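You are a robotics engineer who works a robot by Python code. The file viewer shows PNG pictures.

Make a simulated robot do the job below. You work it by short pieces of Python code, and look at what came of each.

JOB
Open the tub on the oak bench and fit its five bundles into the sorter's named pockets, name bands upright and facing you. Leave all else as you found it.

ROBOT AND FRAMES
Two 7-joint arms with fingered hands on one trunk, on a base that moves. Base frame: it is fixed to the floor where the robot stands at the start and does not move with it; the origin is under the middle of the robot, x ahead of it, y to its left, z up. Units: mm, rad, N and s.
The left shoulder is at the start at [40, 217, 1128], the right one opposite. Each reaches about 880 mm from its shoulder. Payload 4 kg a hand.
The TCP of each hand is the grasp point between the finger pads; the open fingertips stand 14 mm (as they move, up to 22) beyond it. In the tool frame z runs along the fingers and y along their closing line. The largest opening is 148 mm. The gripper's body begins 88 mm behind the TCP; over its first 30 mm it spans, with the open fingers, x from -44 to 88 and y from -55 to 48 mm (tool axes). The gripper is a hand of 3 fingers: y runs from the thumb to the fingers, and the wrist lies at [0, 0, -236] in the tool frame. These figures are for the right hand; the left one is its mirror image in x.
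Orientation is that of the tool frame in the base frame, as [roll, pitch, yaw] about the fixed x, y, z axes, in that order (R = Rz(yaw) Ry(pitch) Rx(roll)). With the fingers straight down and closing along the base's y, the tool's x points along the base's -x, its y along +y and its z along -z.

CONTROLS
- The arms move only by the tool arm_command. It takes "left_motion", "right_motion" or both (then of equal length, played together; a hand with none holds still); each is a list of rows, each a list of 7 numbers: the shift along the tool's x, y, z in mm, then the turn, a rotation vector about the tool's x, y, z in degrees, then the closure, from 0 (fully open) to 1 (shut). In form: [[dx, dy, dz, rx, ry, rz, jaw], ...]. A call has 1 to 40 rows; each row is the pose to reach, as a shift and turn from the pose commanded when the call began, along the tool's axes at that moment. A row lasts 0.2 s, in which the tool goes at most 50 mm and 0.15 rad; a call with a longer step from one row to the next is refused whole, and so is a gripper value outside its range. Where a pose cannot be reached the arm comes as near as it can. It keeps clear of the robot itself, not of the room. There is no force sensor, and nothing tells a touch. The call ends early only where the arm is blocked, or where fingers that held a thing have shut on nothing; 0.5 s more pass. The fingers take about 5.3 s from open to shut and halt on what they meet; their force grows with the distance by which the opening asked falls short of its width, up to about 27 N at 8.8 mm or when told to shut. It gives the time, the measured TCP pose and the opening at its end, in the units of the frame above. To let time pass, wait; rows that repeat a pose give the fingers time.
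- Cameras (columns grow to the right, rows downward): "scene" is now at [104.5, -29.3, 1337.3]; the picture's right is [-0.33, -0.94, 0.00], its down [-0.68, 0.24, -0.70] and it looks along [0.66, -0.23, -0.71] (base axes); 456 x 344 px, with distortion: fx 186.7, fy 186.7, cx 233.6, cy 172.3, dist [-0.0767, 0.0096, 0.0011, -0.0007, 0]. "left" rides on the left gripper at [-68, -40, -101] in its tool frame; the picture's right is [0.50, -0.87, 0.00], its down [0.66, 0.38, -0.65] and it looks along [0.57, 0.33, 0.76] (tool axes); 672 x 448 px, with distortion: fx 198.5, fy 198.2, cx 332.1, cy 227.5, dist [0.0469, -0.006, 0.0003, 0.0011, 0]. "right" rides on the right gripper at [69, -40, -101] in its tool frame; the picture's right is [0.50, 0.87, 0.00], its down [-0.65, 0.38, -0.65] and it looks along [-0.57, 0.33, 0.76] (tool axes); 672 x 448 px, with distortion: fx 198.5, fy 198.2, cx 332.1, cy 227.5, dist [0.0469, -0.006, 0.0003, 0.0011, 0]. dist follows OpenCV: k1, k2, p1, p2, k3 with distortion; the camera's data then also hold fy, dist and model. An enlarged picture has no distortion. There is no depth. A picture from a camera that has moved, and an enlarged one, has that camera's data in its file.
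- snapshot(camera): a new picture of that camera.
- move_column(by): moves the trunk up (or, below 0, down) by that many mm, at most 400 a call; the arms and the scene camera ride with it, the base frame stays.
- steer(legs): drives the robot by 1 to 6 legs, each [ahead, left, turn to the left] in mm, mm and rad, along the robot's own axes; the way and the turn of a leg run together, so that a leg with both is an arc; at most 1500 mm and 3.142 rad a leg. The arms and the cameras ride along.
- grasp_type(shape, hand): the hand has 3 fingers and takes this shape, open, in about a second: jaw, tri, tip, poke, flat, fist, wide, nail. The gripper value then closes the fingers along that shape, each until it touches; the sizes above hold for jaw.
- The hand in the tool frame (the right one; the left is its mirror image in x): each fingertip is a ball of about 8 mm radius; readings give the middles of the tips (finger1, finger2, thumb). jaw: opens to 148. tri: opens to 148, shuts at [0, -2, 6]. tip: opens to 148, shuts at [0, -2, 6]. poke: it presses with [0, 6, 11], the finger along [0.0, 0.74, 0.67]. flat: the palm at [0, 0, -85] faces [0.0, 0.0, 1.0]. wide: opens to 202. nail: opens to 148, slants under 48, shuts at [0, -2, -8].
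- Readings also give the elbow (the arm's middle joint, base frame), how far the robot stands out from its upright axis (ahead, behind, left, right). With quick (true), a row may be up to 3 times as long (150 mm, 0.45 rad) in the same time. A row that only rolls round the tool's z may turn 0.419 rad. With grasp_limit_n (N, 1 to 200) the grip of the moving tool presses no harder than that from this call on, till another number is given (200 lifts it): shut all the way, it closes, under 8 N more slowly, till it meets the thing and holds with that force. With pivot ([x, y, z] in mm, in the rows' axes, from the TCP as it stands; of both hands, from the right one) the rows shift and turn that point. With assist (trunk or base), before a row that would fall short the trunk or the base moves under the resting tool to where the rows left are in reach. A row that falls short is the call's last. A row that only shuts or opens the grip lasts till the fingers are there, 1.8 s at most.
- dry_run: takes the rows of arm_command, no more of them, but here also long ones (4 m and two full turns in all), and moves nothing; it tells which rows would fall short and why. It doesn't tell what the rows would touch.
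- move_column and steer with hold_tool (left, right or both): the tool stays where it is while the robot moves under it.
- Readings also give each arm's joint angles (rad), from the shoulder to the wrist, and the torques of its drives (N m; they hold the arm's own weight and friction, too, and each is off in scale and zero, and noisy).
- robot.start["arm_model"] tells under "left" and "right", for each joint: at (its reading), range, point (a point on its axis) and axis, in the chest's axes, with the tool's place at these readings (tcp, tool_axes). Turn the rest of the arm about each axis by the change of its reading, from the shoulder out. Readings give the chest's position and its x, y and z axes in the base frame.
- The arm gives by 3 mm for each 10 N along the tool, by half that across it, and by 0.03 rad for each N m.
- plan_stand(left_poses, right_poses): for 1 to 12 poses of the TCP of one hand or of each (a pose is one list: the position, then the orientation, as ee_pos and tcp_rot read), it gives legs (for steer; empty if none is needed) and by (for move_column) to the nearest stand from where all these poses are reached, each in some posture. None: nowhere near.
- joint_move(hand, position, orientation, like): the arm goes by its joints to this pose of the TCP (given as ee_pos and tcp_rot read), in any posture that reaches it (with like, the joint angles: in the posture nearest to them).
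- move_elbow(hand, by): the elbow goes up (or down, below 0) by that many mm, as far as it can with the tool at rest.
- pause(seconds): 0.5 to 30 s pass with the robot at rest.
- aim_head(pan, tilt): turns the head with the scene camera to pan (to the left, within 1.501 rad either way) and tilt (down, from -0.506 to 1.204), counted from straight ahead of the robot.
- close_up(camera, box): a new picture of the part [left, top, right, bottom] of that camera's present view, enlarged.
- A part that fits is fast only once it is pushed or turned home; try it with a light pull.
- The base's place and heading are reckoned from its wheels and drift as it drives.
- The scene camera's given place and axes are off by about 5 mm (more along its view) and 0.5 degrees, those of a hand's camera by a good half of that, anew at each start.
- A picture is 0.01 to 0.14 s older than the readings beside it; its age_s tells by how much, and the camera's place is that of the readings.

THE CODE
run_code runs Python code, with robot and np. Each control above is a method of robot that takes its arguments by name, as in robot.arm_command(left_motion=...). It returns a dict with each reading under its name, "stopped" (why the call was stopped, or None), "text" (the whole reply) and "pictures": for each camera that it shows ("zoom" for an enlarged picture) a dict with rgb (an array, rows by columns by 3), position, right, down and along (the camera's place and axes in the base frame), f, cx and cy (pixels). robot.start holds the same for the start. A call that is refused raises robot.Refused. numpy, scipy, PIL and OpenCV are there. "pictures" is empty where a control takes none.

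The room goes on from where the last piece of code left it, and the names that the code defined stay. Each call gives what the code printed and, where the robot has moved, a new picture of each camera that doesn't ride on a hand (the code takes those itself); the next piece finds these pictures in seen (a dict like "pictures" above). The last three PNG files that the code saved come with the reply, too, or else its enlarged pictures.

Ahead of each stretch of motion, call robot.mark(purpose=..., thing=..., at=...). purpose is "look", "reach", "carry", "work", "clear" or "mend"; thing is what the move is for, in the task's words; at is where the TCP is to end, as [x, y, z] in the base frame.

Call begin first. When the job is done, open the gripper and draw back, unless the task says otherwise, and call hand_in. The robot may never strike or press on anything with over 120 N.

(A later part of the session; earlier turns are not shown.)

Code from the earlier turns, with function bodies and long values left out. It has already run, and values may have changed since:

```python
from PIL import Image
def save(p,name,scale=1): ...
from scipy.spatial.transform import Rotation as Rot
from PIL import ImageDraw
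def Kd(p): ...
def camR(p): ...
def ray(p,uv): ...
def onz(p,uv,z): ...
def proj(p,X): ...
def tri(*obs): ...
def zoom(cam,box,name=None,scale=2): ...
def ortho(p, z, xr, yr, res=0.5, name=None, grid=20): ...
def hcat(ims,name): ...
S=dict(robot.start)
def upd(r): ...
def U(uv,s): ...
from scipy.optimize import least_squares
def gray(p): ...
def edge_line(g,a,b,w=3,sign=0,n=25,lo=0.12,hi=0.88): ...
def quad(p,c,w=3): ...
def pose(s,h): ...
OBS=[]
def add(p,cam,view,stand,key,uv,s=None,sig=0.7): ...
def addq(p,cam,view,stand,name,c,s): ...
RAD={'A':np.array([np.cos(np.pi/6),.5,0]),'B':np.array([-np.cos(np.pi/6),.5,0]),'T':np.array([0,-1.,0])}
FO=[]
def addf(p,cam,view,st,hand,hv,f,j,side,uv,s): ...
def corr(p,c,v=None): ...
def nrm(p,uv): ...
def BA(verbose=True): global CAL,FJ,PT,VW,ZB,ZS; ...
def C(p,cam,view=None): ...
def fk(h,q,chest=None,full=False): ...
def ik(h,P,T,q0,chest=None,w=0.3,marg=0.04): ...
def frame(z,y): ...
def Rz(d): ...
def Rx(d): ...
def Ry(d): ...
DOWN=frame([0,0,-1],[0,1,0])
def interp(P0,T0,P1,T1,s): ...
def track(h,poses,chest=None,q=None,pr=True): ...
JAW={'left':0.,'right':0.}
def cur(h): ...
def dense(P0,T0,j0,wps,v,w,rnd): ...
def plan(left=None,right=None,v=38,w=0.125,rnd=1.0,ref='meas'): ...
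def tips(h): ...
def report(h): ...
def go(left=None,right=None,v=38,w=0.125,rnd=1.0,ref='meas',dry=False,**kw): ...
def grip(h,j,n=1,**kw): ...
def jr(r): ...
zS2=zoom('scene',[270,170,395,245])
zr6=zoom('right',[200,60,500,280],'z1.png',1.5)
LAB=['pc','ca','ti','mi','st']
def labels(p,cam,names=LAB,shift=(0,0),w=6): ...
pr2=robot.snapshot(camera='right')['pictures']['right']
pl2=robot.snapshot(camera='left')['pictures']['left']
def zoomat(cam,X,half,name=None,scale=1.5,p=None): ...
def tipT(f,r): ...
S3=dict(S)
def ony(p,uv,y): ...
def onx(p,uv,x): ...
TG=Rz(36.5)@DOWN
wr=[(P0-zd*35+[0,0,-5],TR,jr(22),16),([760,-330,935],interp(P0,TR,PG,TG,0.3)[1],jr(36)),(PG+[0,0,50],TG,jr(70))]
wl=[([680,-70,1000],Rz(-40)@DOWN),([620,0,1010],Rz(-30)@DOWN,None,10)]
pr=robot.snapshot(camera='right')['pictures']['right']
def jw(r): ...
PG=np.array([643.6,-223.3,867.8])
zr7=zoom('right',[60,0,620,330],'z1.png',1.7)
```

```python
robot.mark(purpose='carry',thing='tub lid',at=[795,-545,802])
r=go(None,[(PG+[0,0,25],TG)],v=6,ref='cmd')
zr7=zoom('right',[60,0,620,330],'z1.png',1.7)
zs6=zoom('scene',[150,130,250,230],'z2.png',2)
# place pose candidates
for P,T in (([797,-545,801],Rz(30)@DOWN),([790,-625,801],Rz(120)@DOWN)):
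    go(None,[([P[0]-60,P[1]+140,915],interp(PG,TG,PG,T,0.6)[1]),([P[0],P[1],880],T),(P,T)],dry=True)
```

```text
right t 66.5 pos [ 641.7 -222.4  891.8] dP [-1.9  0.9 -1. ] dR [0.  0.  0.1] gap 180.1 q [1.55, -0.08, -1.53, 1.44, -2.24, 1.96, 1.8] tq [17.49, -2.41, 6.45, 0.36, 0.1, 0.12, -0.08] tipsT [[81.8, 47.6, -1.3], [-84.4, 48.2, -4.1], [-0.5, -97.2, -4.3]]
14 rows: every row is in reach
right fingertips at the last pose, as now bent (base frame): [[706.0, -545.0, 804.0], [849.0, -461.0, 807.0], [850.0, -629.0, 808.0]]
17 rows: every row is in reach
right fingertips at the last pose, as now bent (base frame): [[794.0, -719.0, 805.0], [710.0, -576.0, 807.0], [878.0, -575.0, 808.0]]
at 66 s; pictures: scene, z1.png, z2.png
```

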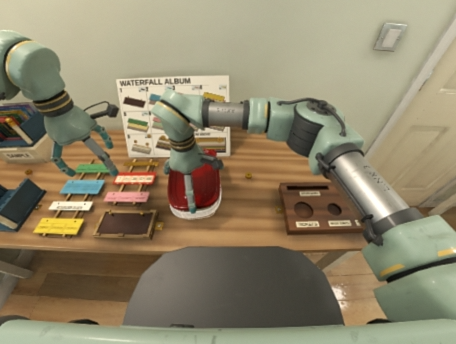

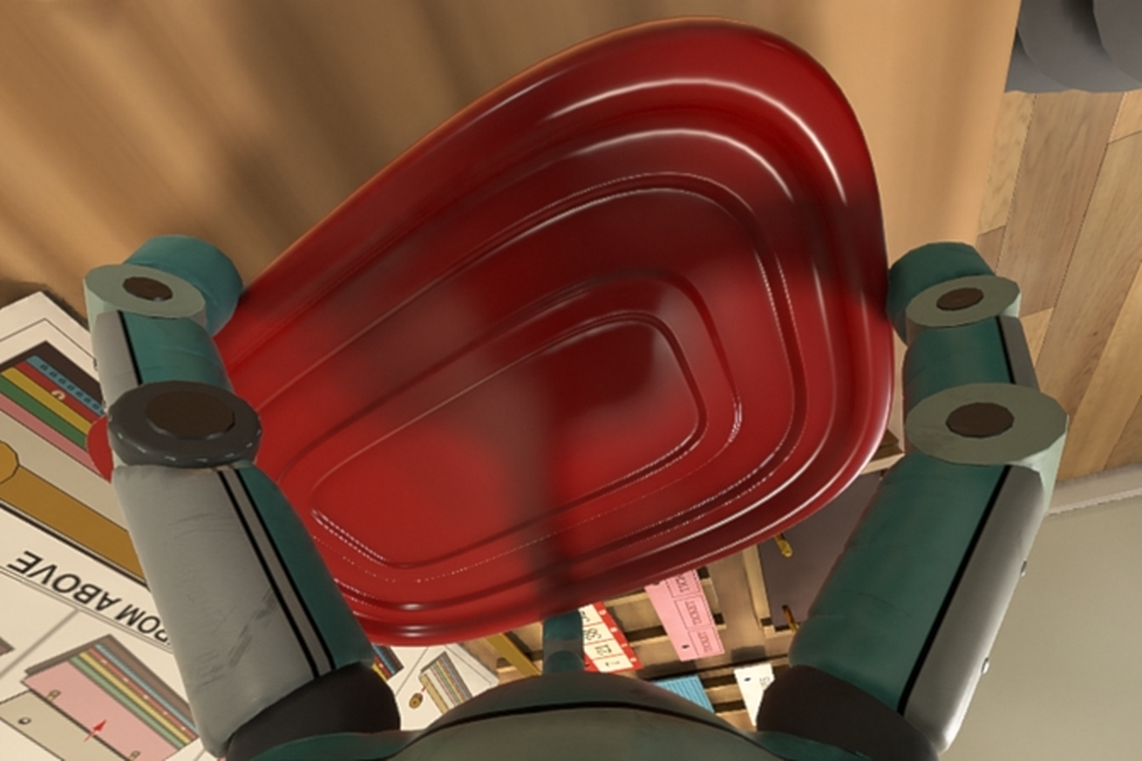

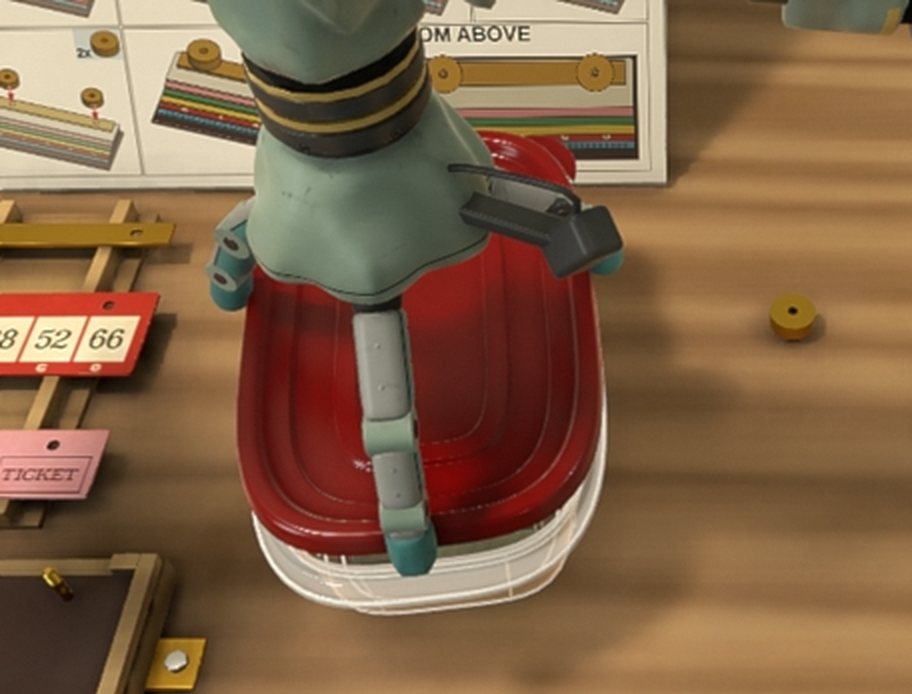

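```python
T=Rz(30)@DOWN
wr=[([690,-420,905],T),([807,-545,875],T),([807,-545,835],T,None,20),([807,-545,803.5],T,None,10)]
r=go(None,wr,dry=True)
if 'every row' in r['text']:
    r=go(None,wr,v=32,ref='cmd');print(tips('right'))
    zr7=zoom('right',[60,0,620,330],'z1.png',1.7)
    zT4=zoom('scene',[160,148,230,225],'z2.png',2.5)
```

```text
18 rows: every row is in reach
right fingertips at the last pose, as now bent (base frame): [[716.0, -545.0, 807.0], [859.0, -461.0, 809.0], [860.0, -629.0, 811.0]]
right t 70.5 pos [ 809.2 -544.   805.7] dP [2.2 1.  2.2] dR [-0.2 -0.1  0.4] gap 181.1 q [1.45, 0.44, -1.62, 1.11, -2.15, 1.71, 1.19] tq [18.44, -2.15, 5.31, 0.26, -0.09, -0.18, -0.07] tipsT [[82.3, 46.8, -2.6], [-84.4, 48.2, -4.1], [-0.5, -97.2, -4.3]]
[[ 714.5 -545.3  808.2]
 [ 857.6 -459.7  809.5]
 [ 858.8 -627.6  810.3]]
at 70 s; pictures: scene, z1.png, z2.png
```

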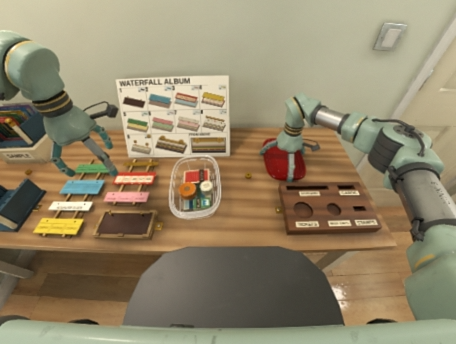

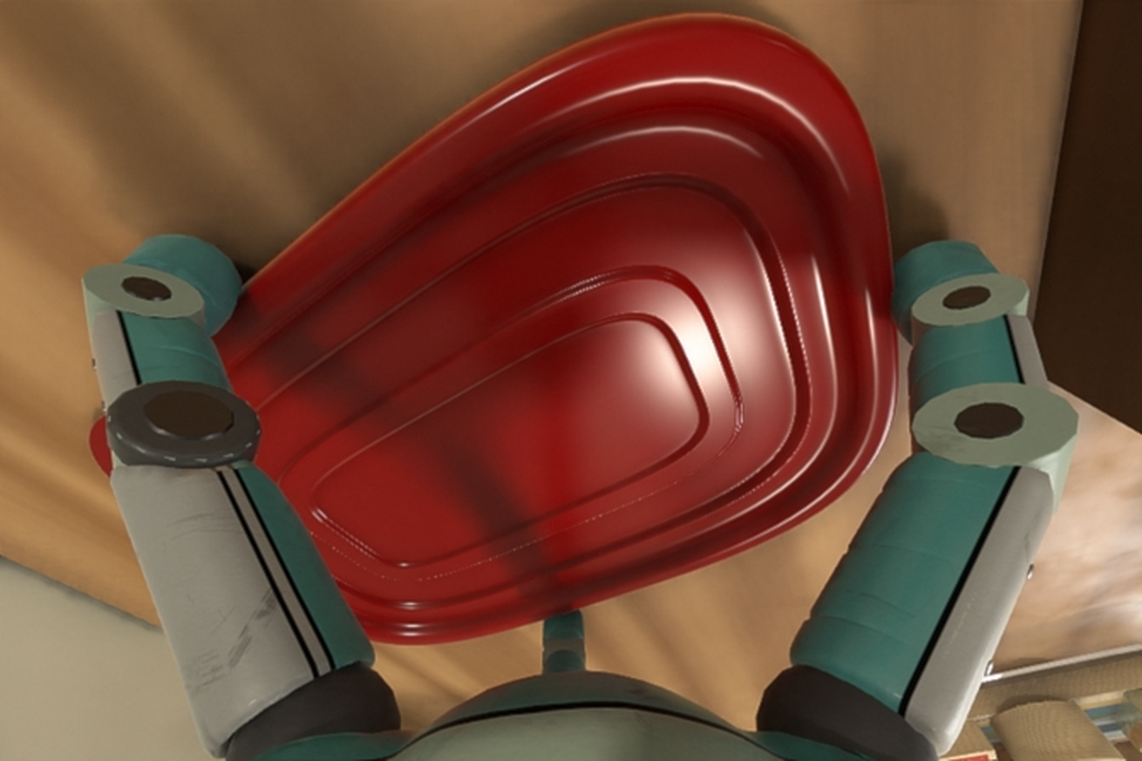

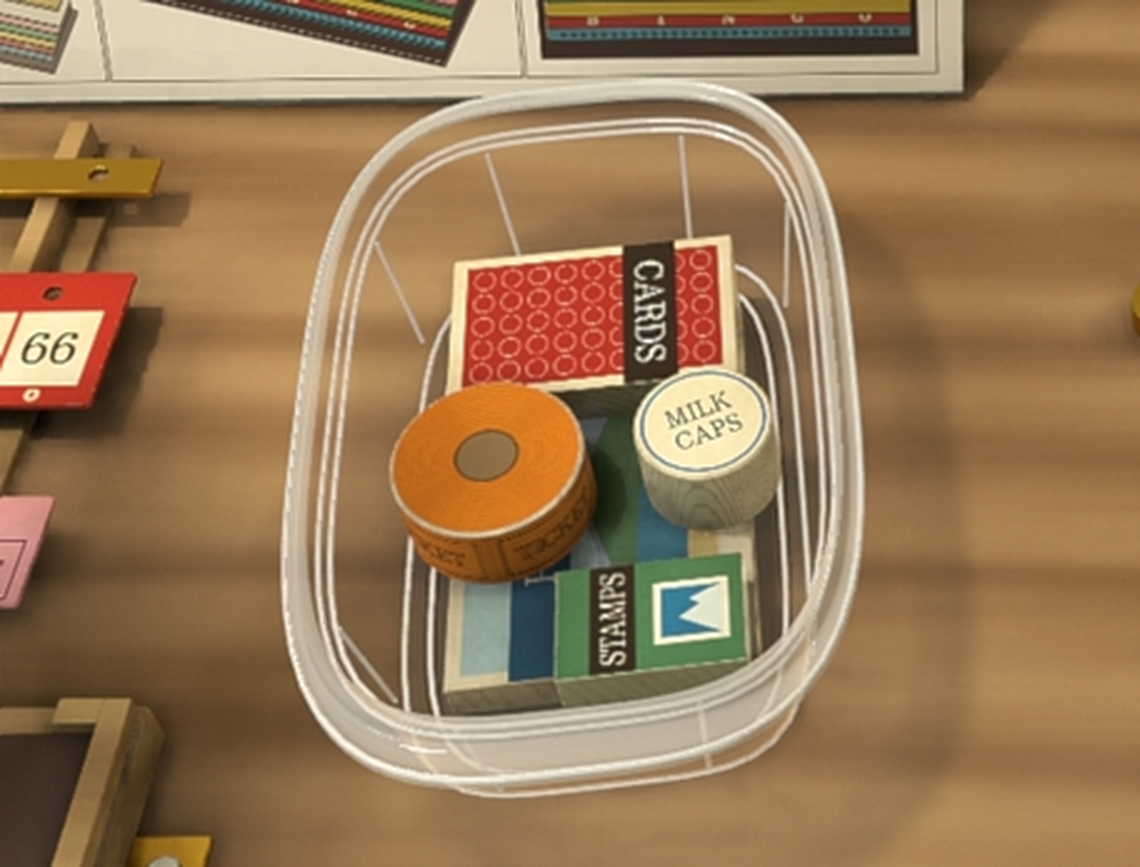

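```python
def disc(p,cam,st,f,side,w,uv):
    o,v=ray(C(p,cam),uv);P,T=pose(st,cam);o=T.T@(o-P);v=T.T@v;a=RAD[f];t=np.array([-a[1],a[0],0])
    X=o+v*(side*w-o@t)/(v@t);return np.array([X@a,X[2]])
print('r65',disc(pl2,'left',S3,'B',1,8.2,(189,159)),disc(pl2,'left',S3,'B',1,9.3,(140,207)))
print('r21',disc(pr2,'right',S3,'A',-1,8.2,(1060-672,186)),disc(pr2,'right',S3,'A',-1,9.3,(1109-672,208)))
zB1=zoom('scene',[174,165,218,215],'z1.png',2.5)
zB2=zoom('scene',[176,182,202,202],'z2.png',2)
cs=C(zB1,'scene')
ortho(C(zT4,'scene'),829,(530,820),(-320,-115),0.3,'z3.png',10)
```

```text
r65 [ 71.5 -14.6] [ 67.9 -48.2]
r21 [37.3 -7.8] [ 51.  -39.7]
at 70 s; pictures: z1.png, z2.png, z3.png
```

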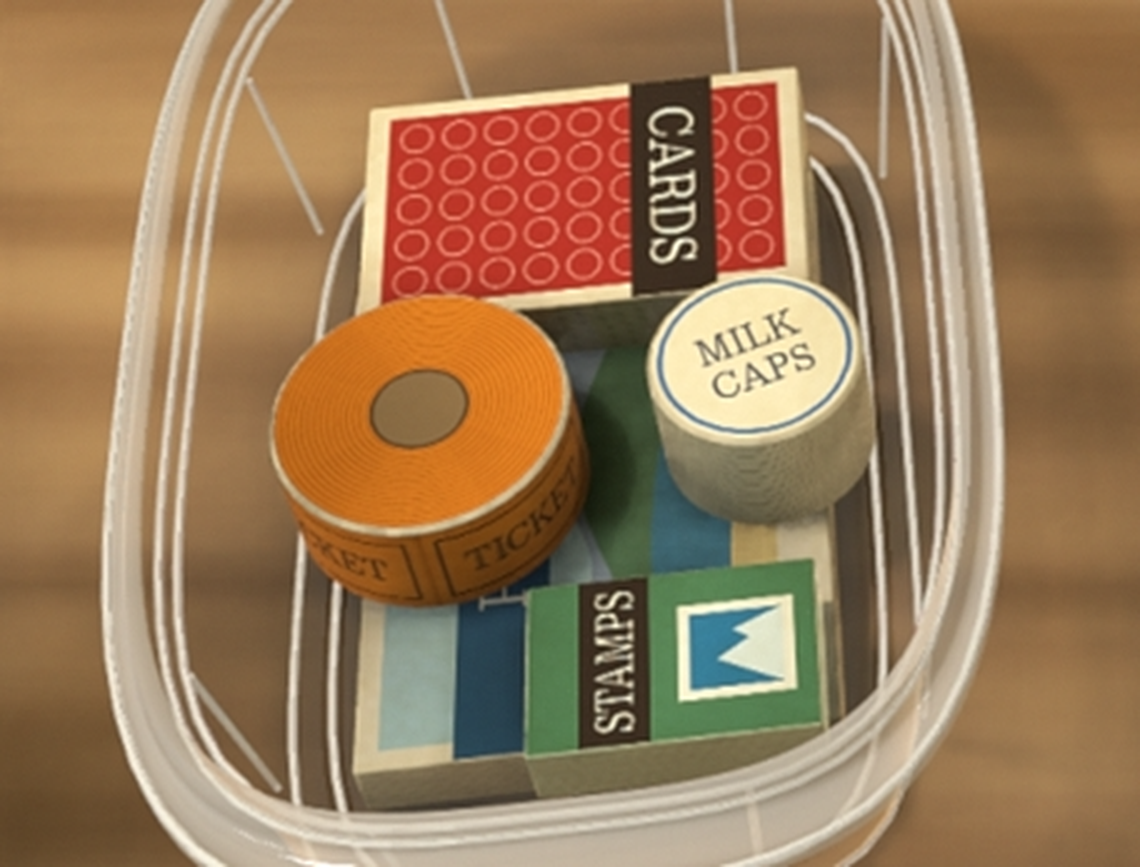

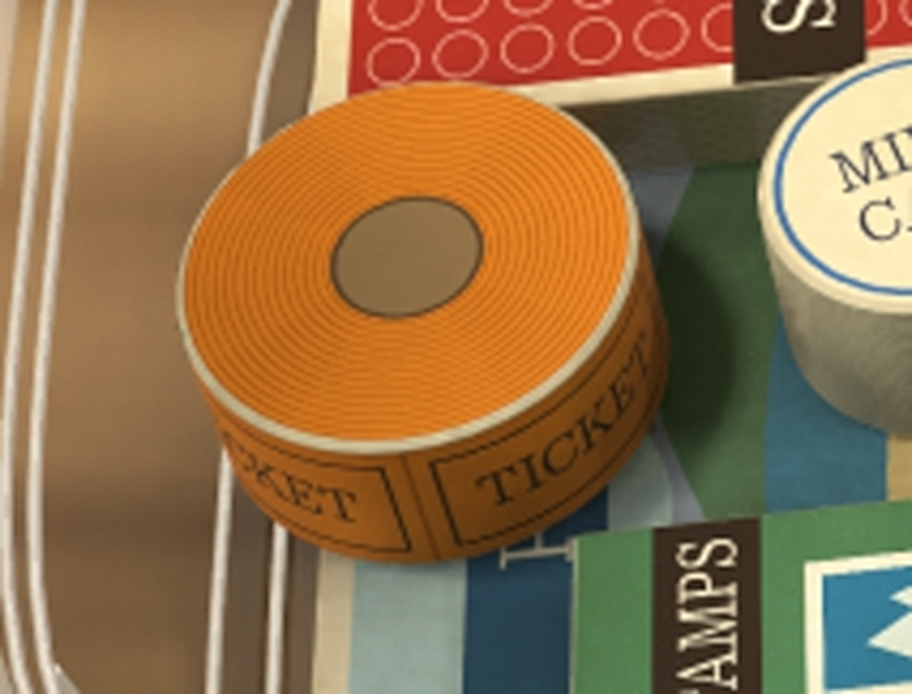

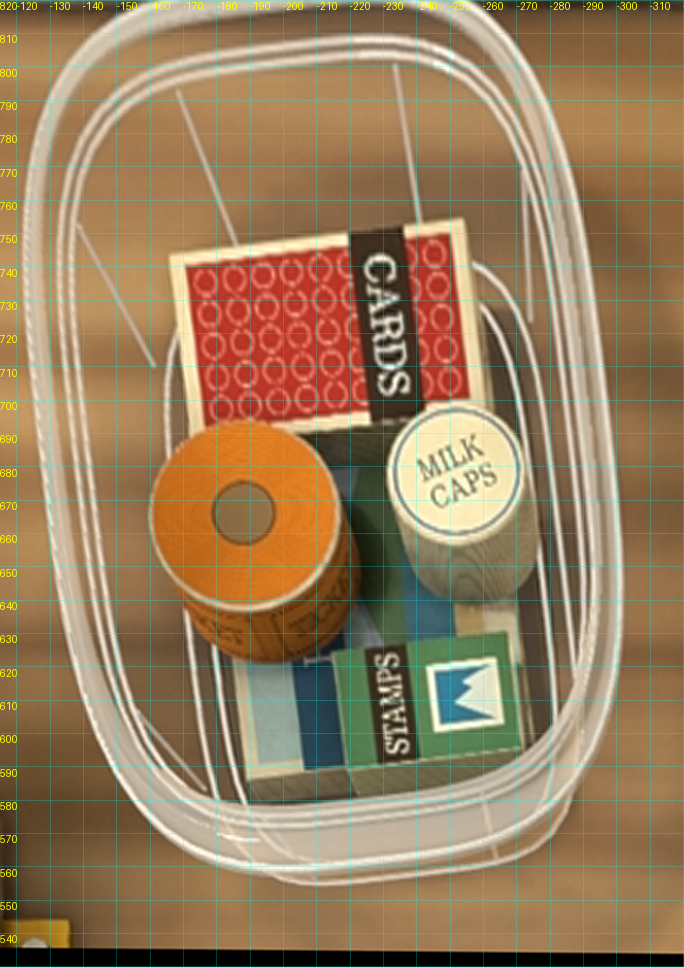

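```python
robot.mark(purpose='clear',thing='tub lid',at=[807,-545,850])
r=grip('right',0.0,grasp_limit_n=200)
r=go(None,[([807,-545,835],T,None,16),([780,-490,905],T)],ref='cmd')
robot.mark(purpose='reach',thing='milk caps bundle',at=[665,-255,905])
r=upd(robot.grasp_type(shape='jaw',hand='right'));JAW['right']=0
r=go(None,[([665,-258,905],Rz(56)@DOWN,jr(45))])
zs6=zoom('scene',[250,120,400,245],'z1.png',2)
zB3=zoom('right',[130,0,540,330],'z2.png',1.8)
```

```text
right t 71.7 pos [ 808.3 -542.4  804.1] dP [1.3 2.6 0.6] dR [-0.2 -0.2  0.4] gap 201.7 q [1.45, 0.44, -1.62, 1.11, -2.15, 1.71, 1.19] tq [19.59, -1.11, 5.5, 0.71, 0.01, 0.04, -0.04] tipsT [[94.6, 55.1, -12.0], [-95.0, 54.8, -12.1], [0.6, -109.4, -14.3]]
right t 73.5 pos [ 782.9 -488.1  906.4] dP [2.9 1.9 1.4] dR [-0.3 -0.3  0.4] gap 201.7 q [1.61, 0.42, -1.59, 1.3, -2.17, 1.92, 1.29] tq [19.44, -2.59, 5.98, 0.48, 0.11, 0.12, 0.02] tipsT [[95.3, 54.9, -11.8], [-95.0, 54.8, -12.1], [0.6, -109.4, -14.3]]
right t 78.1 pos [ 664.4 -259.1  903.9] dP [-0.6 -1.1 -1.1] dR [-0.  -0.1 -0.2] gap 72.7 q [1.6, 0.0, -1.57, 1.46, -2.16, 1.92, 1.42] tq [18.01, -2.6, 6.57, 0.13, 0.12, 0.15, -0.05] tipsT [[37.9, 22.6, 6.5], [-38.1, 22.3, 5.9], [-0.2, -45.0, 6.4]]
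at 78 s; pictures: scene, z1.png, z2.png
```

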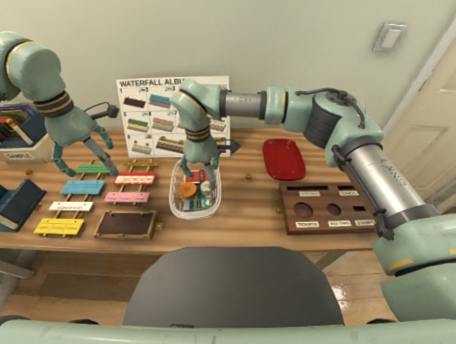

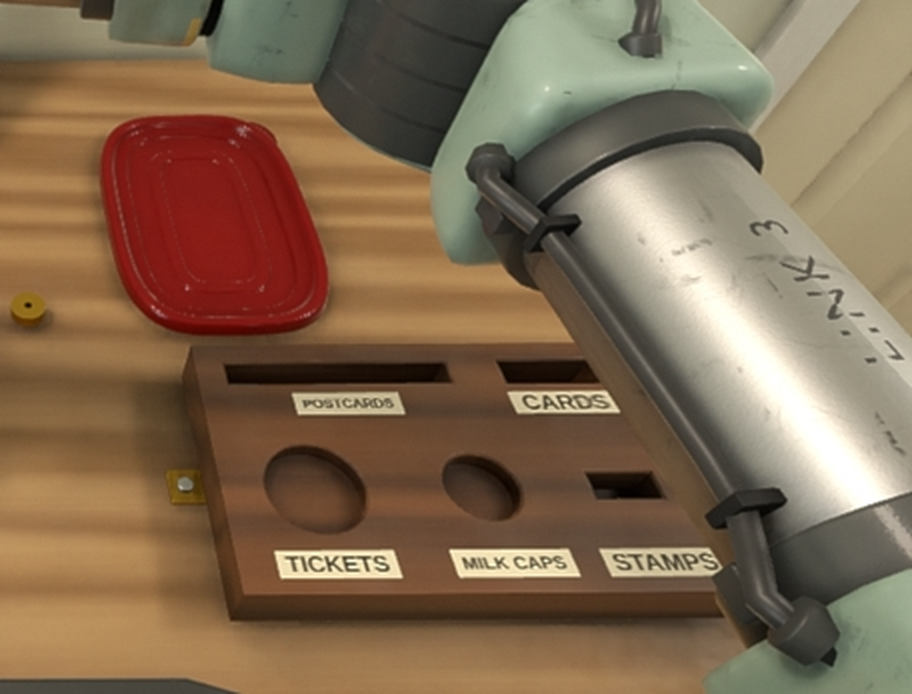

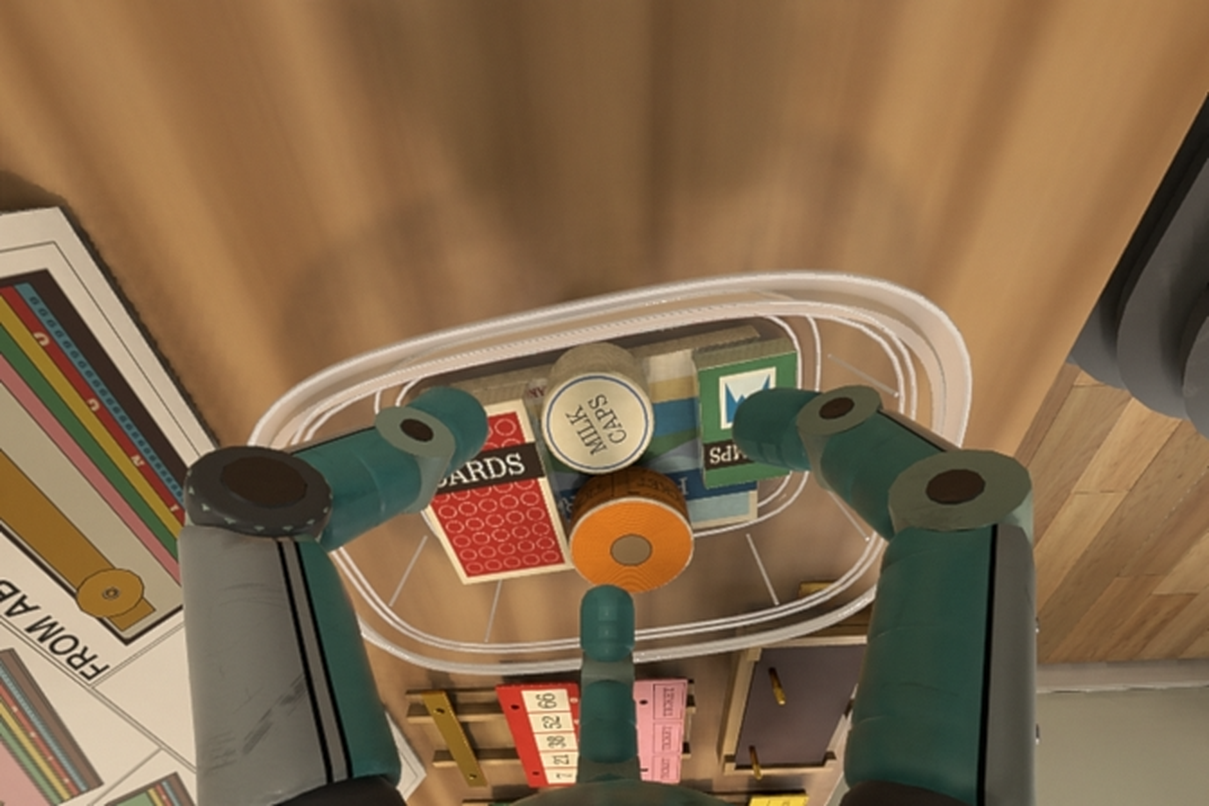

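```python
S4=dict(S)
zB4=zoomat('right',[668,-222,835],75,'z1.png',2)
print('r44',disc(zB3,'right',S4,'A',-1,8.2,U((837,408),1.8)),disc(zB3,'right',S4,'A',-1,9.3,U((955,487),1.8)))
zB5=zoom('scene',[165,160,225,222],'z2.png',2.5)
```

```text
r44 [57.4 -7.7] [ 62.7 -42.7]
at 78 s; pictures: z1.png, z2.png
```

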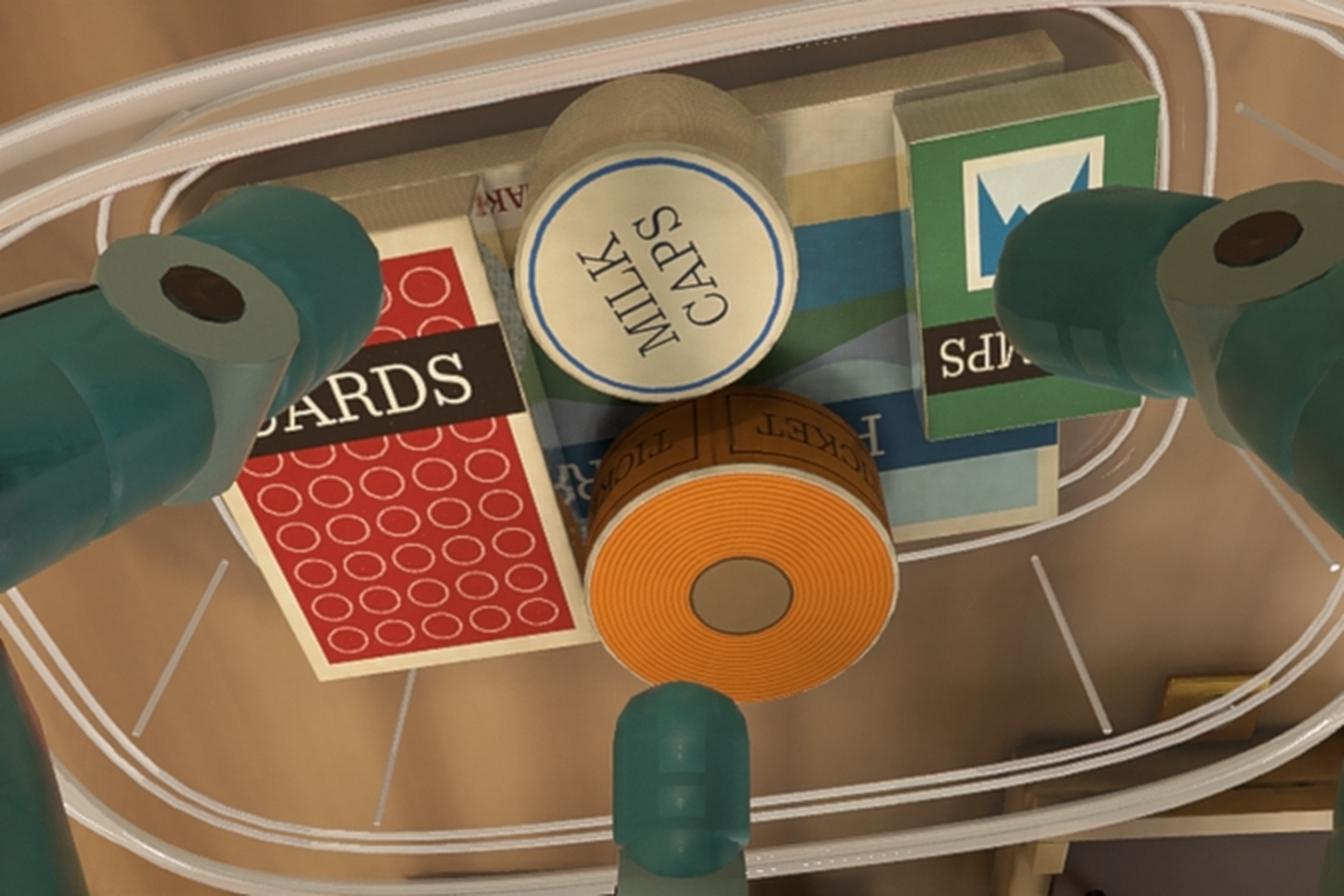

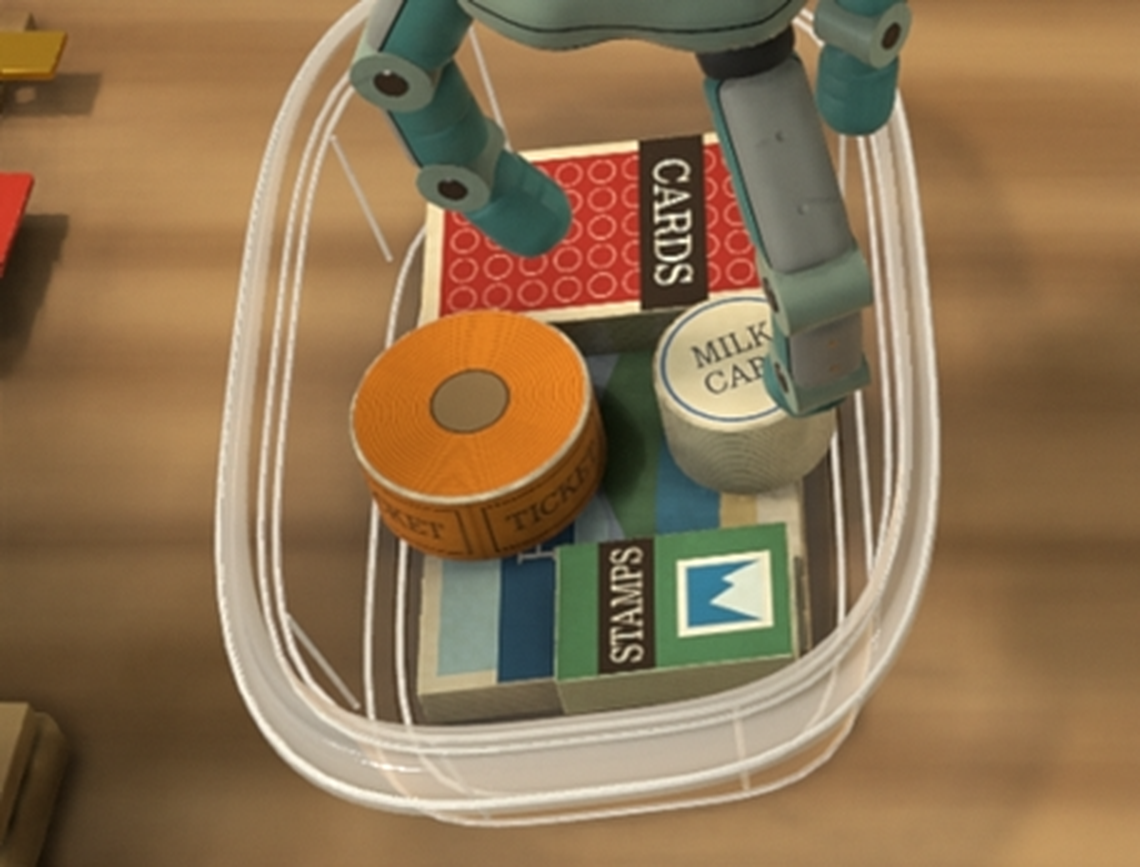

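```python
def quad(p,c,w=3,sg=1):
    g=gray(p);c=np.array(c,float)
    ar=np.sign(np.cross(np.r_[c[1]-c[0],0],np.r_[c[2]-c[1],0])[2])
    for ww in (w,1.5):
        L=[edge_line(g,c[i],c[(i+1)%4],ww,ar*sg) for i in range(4)]
        c=np.array([(lambda h:h[:2]/h[2])(np.cross(L[i-1],L[i])) for i in range(4)])
    return c
def addlabels(p,cam,view,names=LAB,w=4):
    for n,q in labels(p,cam,names,w=w).items():
        for k,uv in zip(('TL','TR','BR','BL'),q): add(p,cam,view,2,'s_'+n+k,uv,None,0.4)
addlabels(zS2,'scene','s2',['pc','ti','mi'],3);addlabels(zr6,'right','r2')
pairs={'caBL':((371,109),(321,680)),'caRedBL':((391,122),(329,663)),'caBandBR':((633,295),(525,411)),'caRedTR':((786,265),(453,248)),'roll':((419,409),(741,595)),'milk':((755,355),(655,274)),
'stTR':((526,589),(927,440)),'stBR':((814,561),(908,143)),'stBL':((822,727),(1158,96)),'stBand':((648,577),(922,327)),'pcTL':((354,773),(1058,515)),
'ribLF_t':((249,79),(136,735)),'ribLF_b':((320,232),(225,563)),'ribLN_t':((192,676),(1108,731)),'ribLN_b':((278,788),(1035,559))}
for k,(a,b) in pairs.items():
    add(zB1,'scene','s3',2,'p_'+k,a,2.5,0.8);add(zB4,'right','r4',2,'p_'+k,b,2,0.9)
import inspect
def BA(verbose=True):
    global CAL,PT,VW,ZS,ZB,FJ
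    keys=sorted({o[4] for o in OBS});views=sorted({o[2] for o in OBS}|{o[2] for o in FO}|{o[5] for o in FO})
    idx={};x0=[];
    def reg(k,v): idx[k]=slice(len(x0),len(x0)+len(v));x0.extend(v)
    for c in('scene','left','right'): reg(c,list(CAL[c]))
    reg('odo',[0]*6);reg('z',[834,799]);reg('fj',list(FJ))
    for v in views: reg('v'+v,[0]*6)
    for k in keys:
        ob=[(o[0],o[5]) for o in OBS if o[4]==k]
        reg(k,list(tri(*ob)[0]) if k[0]=='p' else list(onz(*ob[0],832 if k[0]=='s' else 798)[:2]))
    pre=[(camR(o[0]),np.array(o[0]['position'],float),nrm(o[0],o[5]),o[0]['f']) for o in OBS]
    pref=[(camR(o[0]),np.array(o[0]['position'],float),nrm(o[0],o[9]),o[0]['f'],pose(o[3],o[4])) for o in FO]
    def res(x,det=False):
        r=[];z=x[idx['z']];od=x[idx['odo']].reshape(2,3)
        Rc={c:Rot.from_rotvec(x[idx[c]][:3]).as_matrix() for c in('scene','left','right')}
        Rv={v:Rot.from_rotvec(x[idx['v'+v]][:3]).as_matrix() for v in views};Ro=[Rot.from_rotvec([0,0,o[2]]).as_matrix() for o in od]
        for o,(R,P,n,f) in zip(OBS,pre):
            k=o[4];X=x[idx[k]]
            if k[0]!='p': X=np.array([X[0],X[1],z[0] if k[0]=='s' else z[1]])
            if o[3]<2: X=Ro[o[3]]@(X-[190,-343,0])+[od[o[3],0]+190,od[o[3],1]-343,0]
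            Xc=(X-P-R@x[idx[o[1]]][3:]-x[idx['v'+o[2]]][3:])@(Rv[o[2]]@R@Rc[o[1]])
            r.extend((Xc[:2]/Xc[2]-n)*f/o[6])
        fj=x[idx['fj']].reshape(2,3)
        for o,(R,P,n,f,(tp,tR)) in zip(FO,pref):
            a=RAD[o[6]];t=np.array([-a[1],a[0],0]);j=fj[o[7]]
            X=tp+x[idx['v'+o[5]]][3:]+tR@(a*j[0]+[0,0,j[1]]+t*j[2]*o[8])
            Xc=(X-P-R@x[idx[o[1]]][3:]-x[idx['v'+o[2]]][3:])@((Rv[o[2]] if o[1]=='scene' else np.eye(3))@R@Rc[o[1]])
            r.extend((Xc[:2]/Xc[2]-n)*Xc[2]/0.6)
        if det: return np.array(r).reshape(-1,2)
        r.extend(x[idx['scene']]/[.007,.007,.007,4,4,7])
        for c in('left','right'): r.extend(x[idx[c]]/[.005,.005,.005,2.5,2.5,4])
        r.extend((od/[10,10,.01]).ravel())
        for v in views: r.extend(x[idx['v'+v]]/[.0015,.0015,.0015,.5,.5,.5])
        return np.array(r)
    s=least_squares(res,np.array(x0,float),loss='soft_l1',f_scale=2,x_scale='jac',max_nfev=25);x=s.x
    CAL={c:x[idx[c]] for c in('scene','left','right')};ZS,ZB=x[idx['z']];FJ=x[idx['fj']]
    PT={k:(x[idx[k]] if k[0]=='p' else np.r_[x[idx[k]],ZS if k[0]=='s' else ZB]) for k in keys};VW={v:x[idx['v'+v]] for v in views}
    if verbose:
        for c in CAL: print(c,np.round(np.degrees(CAL[c][:3]),2).tolist(),CAL[c][3:])
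        print('odo',np.round(x[idx['odo']],4).tolist(),'z',ZS,ZB,'fj',FJ,'cost',s.cost,len(s.fun)-len(x))
        for v in views: print(v,np.round(np.degrees(VW[v][:3]),2).tolist(),VW[v][3:])
        d=res(x,True)
        for o,e in zip([(o[2],o[4]) for o in OBS]+[(o[2],o[4],o[6],o[7]) for o in FO],d):
            if np.abs(e).max()>2.5: print('res',o,e)
BA()
for k in pairs: print(k,PT['p_'+k])
for k in('s_FL','s_FR','s_BL','s_BR'): print(k,PT[k])
hcat([ortho(C(p,c,v),z,(530,810),(-315,-125),0.4,None,10) for p,c,v,z in ((zT4,'scene','s3',856),(zB3,'right','r4',856),(zT4,'scene','s3',863))],'z1.png')
```

```text
scene pc [1.  0.2] 0.12
scene ti [0.8 0.1] 0.14
scene mi [0.9 0.1] 0.17
right pc [ 0.5 -0.2] 0.12
right ca [0.3 0. ] 0.17
right ti [ 0.7 -0.3] 0.07
right mi [ 0.6 -0. ] 0.15
right st [0.6 0.1] 0.16
scene [0.21, -0.19, 0.31] [2.9 0.7 1.2]
left [-0.13, -0.07, -0.02] [ 1.7 -1.1  4.9]
right [-0.1, 0.08, -0.08] [-4.   1.4 -5.4]
odo [-2.4847, 2.6223, -0.0035, -0.8184, -0.2764, 0.0004] z 833.838152945692 798.5257283977691 fj [ 78.8 -13.9   8.1  67.  -46.1   9.1] cost 144.27647945403498 228
l0 [-0.01, 0.0, -0.0] [-0.2 -0.4 -0.2]
l1 [0.03, -0.0, 0.01] [0.2 0.1 0.5]
r0 [-0.03, -0.05, 0.05] [ 0.1  0.2 -0.1]
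r1 [-0.0, -0.06, -0.08] [-0.2 -0.2 -0.5]
r2 [-0.02, -0.03, 0.0] [-0.  -0.   0.2]
r4 [-0.04, 0.15, 0.01] [0.1 0.4 0.1]
s0 [-0.0, -0.01, 0.0] [0.1 0.2 0.2]
s1 [0.01, 0.05, 0.07] [0.  0.1 0. ]
s2 [0.01, 0.02, 0.0] [ 0.   0.  -0.1]
s3 [-0.01, -0.08, -0.08] [-0.1 -0.4 -0.1]
res ('s0', 's_stTR') [-3.6 -0.3]
res ('s3', 'p_ribLF_t') [ -0.7 -36. ]
res ('s3', 'p_ribLF_b') [-1.4 -6.1]
res ('r4', 'p_ribLF_b') [  1.6 -10.3]
caBL [ 742.2 -168.8  831.3]
caRedBL [ 739.4 -173.2  830.9]
caBandBR [ 692.5 -228.8  831.9]
caRedTR [ 699.1 -258.6  832.9]
roll [ 658.3 -193.6  841. ]
milk [ 668.9 -256.7  842.5]
stTR [ 625.2 -216.4  829.7]
stBR [ 631.2 -268.5  829.5]
stBL [ 596.2 -272.5  829. ]
stBand [ 627.5 -238.6  830.1]
pcTL [ 595.5 -186.7  814.9]
ribLF_t [ 805.8 -122.5  796.8]
ribLF_b [ 802.  -123.6  724.8]
ribLN_t [ 593.  -166.8  853.2]
ribLN_b [ 596.5 -171.   808.6]
s_FL [ 514.6 -500.6  833.8]
s_FR [ 514.  -780.2  833.8]
s_BL [ 684.6 -500.7  833.8]
s_BR [ 683.4 -780.5  833.8]
at 78 s; pictures: z1.png
```

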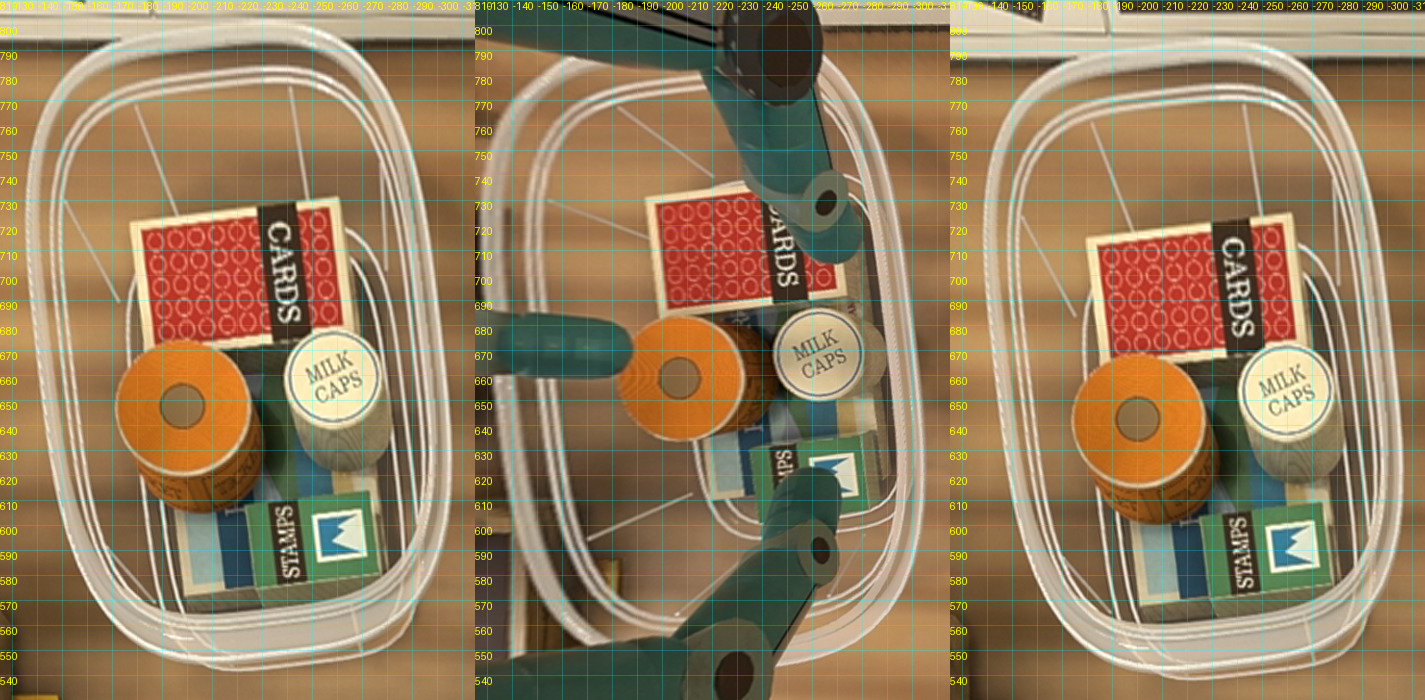

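```python
OBS[:]=[o for o in OBS if not o[4].startswith('p_ribLF')]
add(zB1,'scene','s3',2,'p_ribLF_t',(249,79),2.5,1);add(zB4,'right','r4',2,'p_ribLF_t',(377,823),2,1)
add(zT4,'scene','s3',2,'p_ribFL_t',(488,155),2.5,1);add(zB4,'right','r4',2,'p_ribFL_t',(136,735),2,1)
BA()
for k in list(pairs)+['ribFL_t']:
    if 'p_'+k in PT: print(k,PT['p_'+k])
TUB=dict(c=np.array([669.,-220.3]),yaw=6.5)
def sd_rr(u,v,a,b,r):
    qx=np.abs(u)-a+r;qy=np.abs(v)-b+r
    return np.hypot(np.maximum(qx,0),np.maximum(qy,0))+np.minimum(np.maximum(qx,qy),0)-r
def tubuv(P):
    d=np.atleast_2d(P)[:,:2]-TUB['c'];return (d@Rz(TUB['yaw'])[:2,:2]).T
def sd_tub(P):
    u,v=tubuv(P);s=sd_rr(u,v,108,66.5,45);z=P[:,2]
    Q=np.c_[s,z];d=np.full(len(P),1e3)
    pl=np.array([(-70,803),(-9,803),(-5,808),(0,857),(3,858),(4,871),(11,871),(15,861)],float)
    for a,b in zip(pl[:-1],pl[1:]):
        t=np.clip((Q-a)@(b-a)/((b-a)@(b-a)),0,1);d=np.minimum(d,np.linalg.norm(Q-a-t[:,None]*(b-a),axis=1))
    return np.where((z<860)&(s>(z-857)*0.1)&(s<12),-d,d)
def sd_box(P,c,R,h):
    q=np.abs((P-c)@R)-h;return np.linalg.norm(np.maximum(q,0),axis=1)+np.minimum(q.max(1),0)
def sd_cyl(P,c,r,hh):
    q=np.c_[np.linalg.norm(P[:,:2]-c[:2],axis=1)-r,np.abs(P[:,2]-c[2])-hh];return np.linalg.norm(np.maximum(q,0),axis=1)+np.minimum(q.max(1),0)
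FT=np.array([[8,25.5,-6,43,-36],[21,37.3,-7.8,51,-39.7],[44,57,-10,62.5,-44],[65,71.5,-14.6,67.9,-48.2],[82,78.9,-14.1,67,-46.3]])
def fingerpts(f,r):
    d=[np.interp(r,FT[:,0],FT[:,i]) for i in range(1,5)];J=np.array([(r,6),(d[0],d[1]),(d[2],d[3]),(36,-88)]);pts=[];rad=[]
    for (a,b),n,r0,r1 in zip(zip(J[:-1],J[1:]),(5,7,8),(8,8.3,9.5),(8.3,9.5,10.5)):
        for t in np.arange(n)/n: q=a+(b-a)*t;pts.append(RAD[f]*q[0]+[0,0,q[1]]);rad.append(r0+(r1-r0)*t)
    return np.array(pts),np.array(rad)
def draw(p,lines,name,scale=2,col=(0,255,255)):
    im=Image.fromarray(p['rgb']).resize((int(p['rgb'].shape[1]*scale),int(p['rgb'].shape[0]*scale)),Image.LANCZOS);d=ImageDraw.Draw(im)
    for L in lines: d.line([tuple((u+0.5)*scale-0.5) for u in proj(p,L)],fill=col,width=1)
    if name: im.save(name)
    return im
def ring(a,b,r,z):
    t=np.radians(np.arange(0.01,361,10));u=np.sign(np.cos(t))*(a-r)+r*np.cos(t);v=np.sign(np.sin(t))*(b-r)+r*np.sin(t)
    return np.c_[u,v,u*0]@Rz(TUB['yaw']).T+[*TUB['c'],z]
def circ(c,r,R=np.eye(3)): t=np.radians(np.arange(0,361,10));return np.c_[r*np.cos(t),r*np.sin(t),0*t]@R.T+c
L=[ring(108,66.5,45,856),circ(PT['p_roll'],27.5),circ(PT['p_milk'],20.5),circ([*PT['p_roll'][:2],815.5],27.5),circ([*PT['p_milk'][:2],815.5],20.5)]
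draw(C(zT4,'scene','s3'),L,'z1.png',2.5);draw(C(zB3,'right','r4'),L,'z2.png',2.2)
```

```text
scene [0.12, -0.16, 0.29] [2.4 0.  1.1]
left [-0.14, -0.06, 0.0] [ 1.6 -1.2  4.8]
right [-0.15, 0.02, -0.11] [-3.8  1.1 -5.5]
odo [-2.6472, 2.5845, -0.0037, -0.747, -0.2209, 0.0002] z 833.8664396886744 798.528914750425 fj [ 78.8 -14.1   8.2  67.  -46.3   9.3] cost 36.07263153033192 228
l0 [-0.01, 0.01, -0.0] [-0.2 -0.3 -0.2]
l1 [0.03, 0.0, 0.01] [0.2 0.2 0.5]
r0 [-0.01, 0.01, 0.06] [ 0.2  0.2 -0.2]
r1 [0.01, -0.02, -0.09] [-0.1 -0.2 -0.4]
r2 [-0.0, -0.01, 0.01] [-0.1  0.   0.3]
r4 [0.01, 0.01, 0.01] [0.  0.2 0. ]
s0 [-0.01, -0.03, -0.01] [0.1 0.1 0.2]
s1 [0.03, 0.03, 0.05] [-0.1 -0.  -0.1]
s2 [0.02, 0.01, -0.01] [ 0.  -0.  -0.1]
s3 [-0.03, -0.01, -0.04] [-0.  -0.2 -0. ]
res ('s0', 's_stTR') [-3.6 -0.4]
caBL [ 743.1 -167.4  829.6]
caRedBL [ 740.3 -171.8  829.1]
caBandBR [ 693.1 -227.7  829.9]
caRedTR [ 699.9 -257.7  830.4]
roll [ 658.5 -192.5  839.5]
milk [ 669.3 -255.9  840.6]
stTR [ 625.2 -215.6  828.1]
stBR [ 631.3 -268.   827.8]
stBL [ 596.  -272.1  827.5]
stBand [ 627.5 -237.8  828.5]
pcTL [ 595.4 -185.8  813.3]
ribLF_t [ 731.9 -149.2  851.9]
ribLN_t [ 592.8 -165.9  852.1]
ribLN_b [ 596.4 -170.   806.9]
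ribFL_t [ 770.  -177.9  852.3]
at 78 s; pictures: z1.png, z2.png
```

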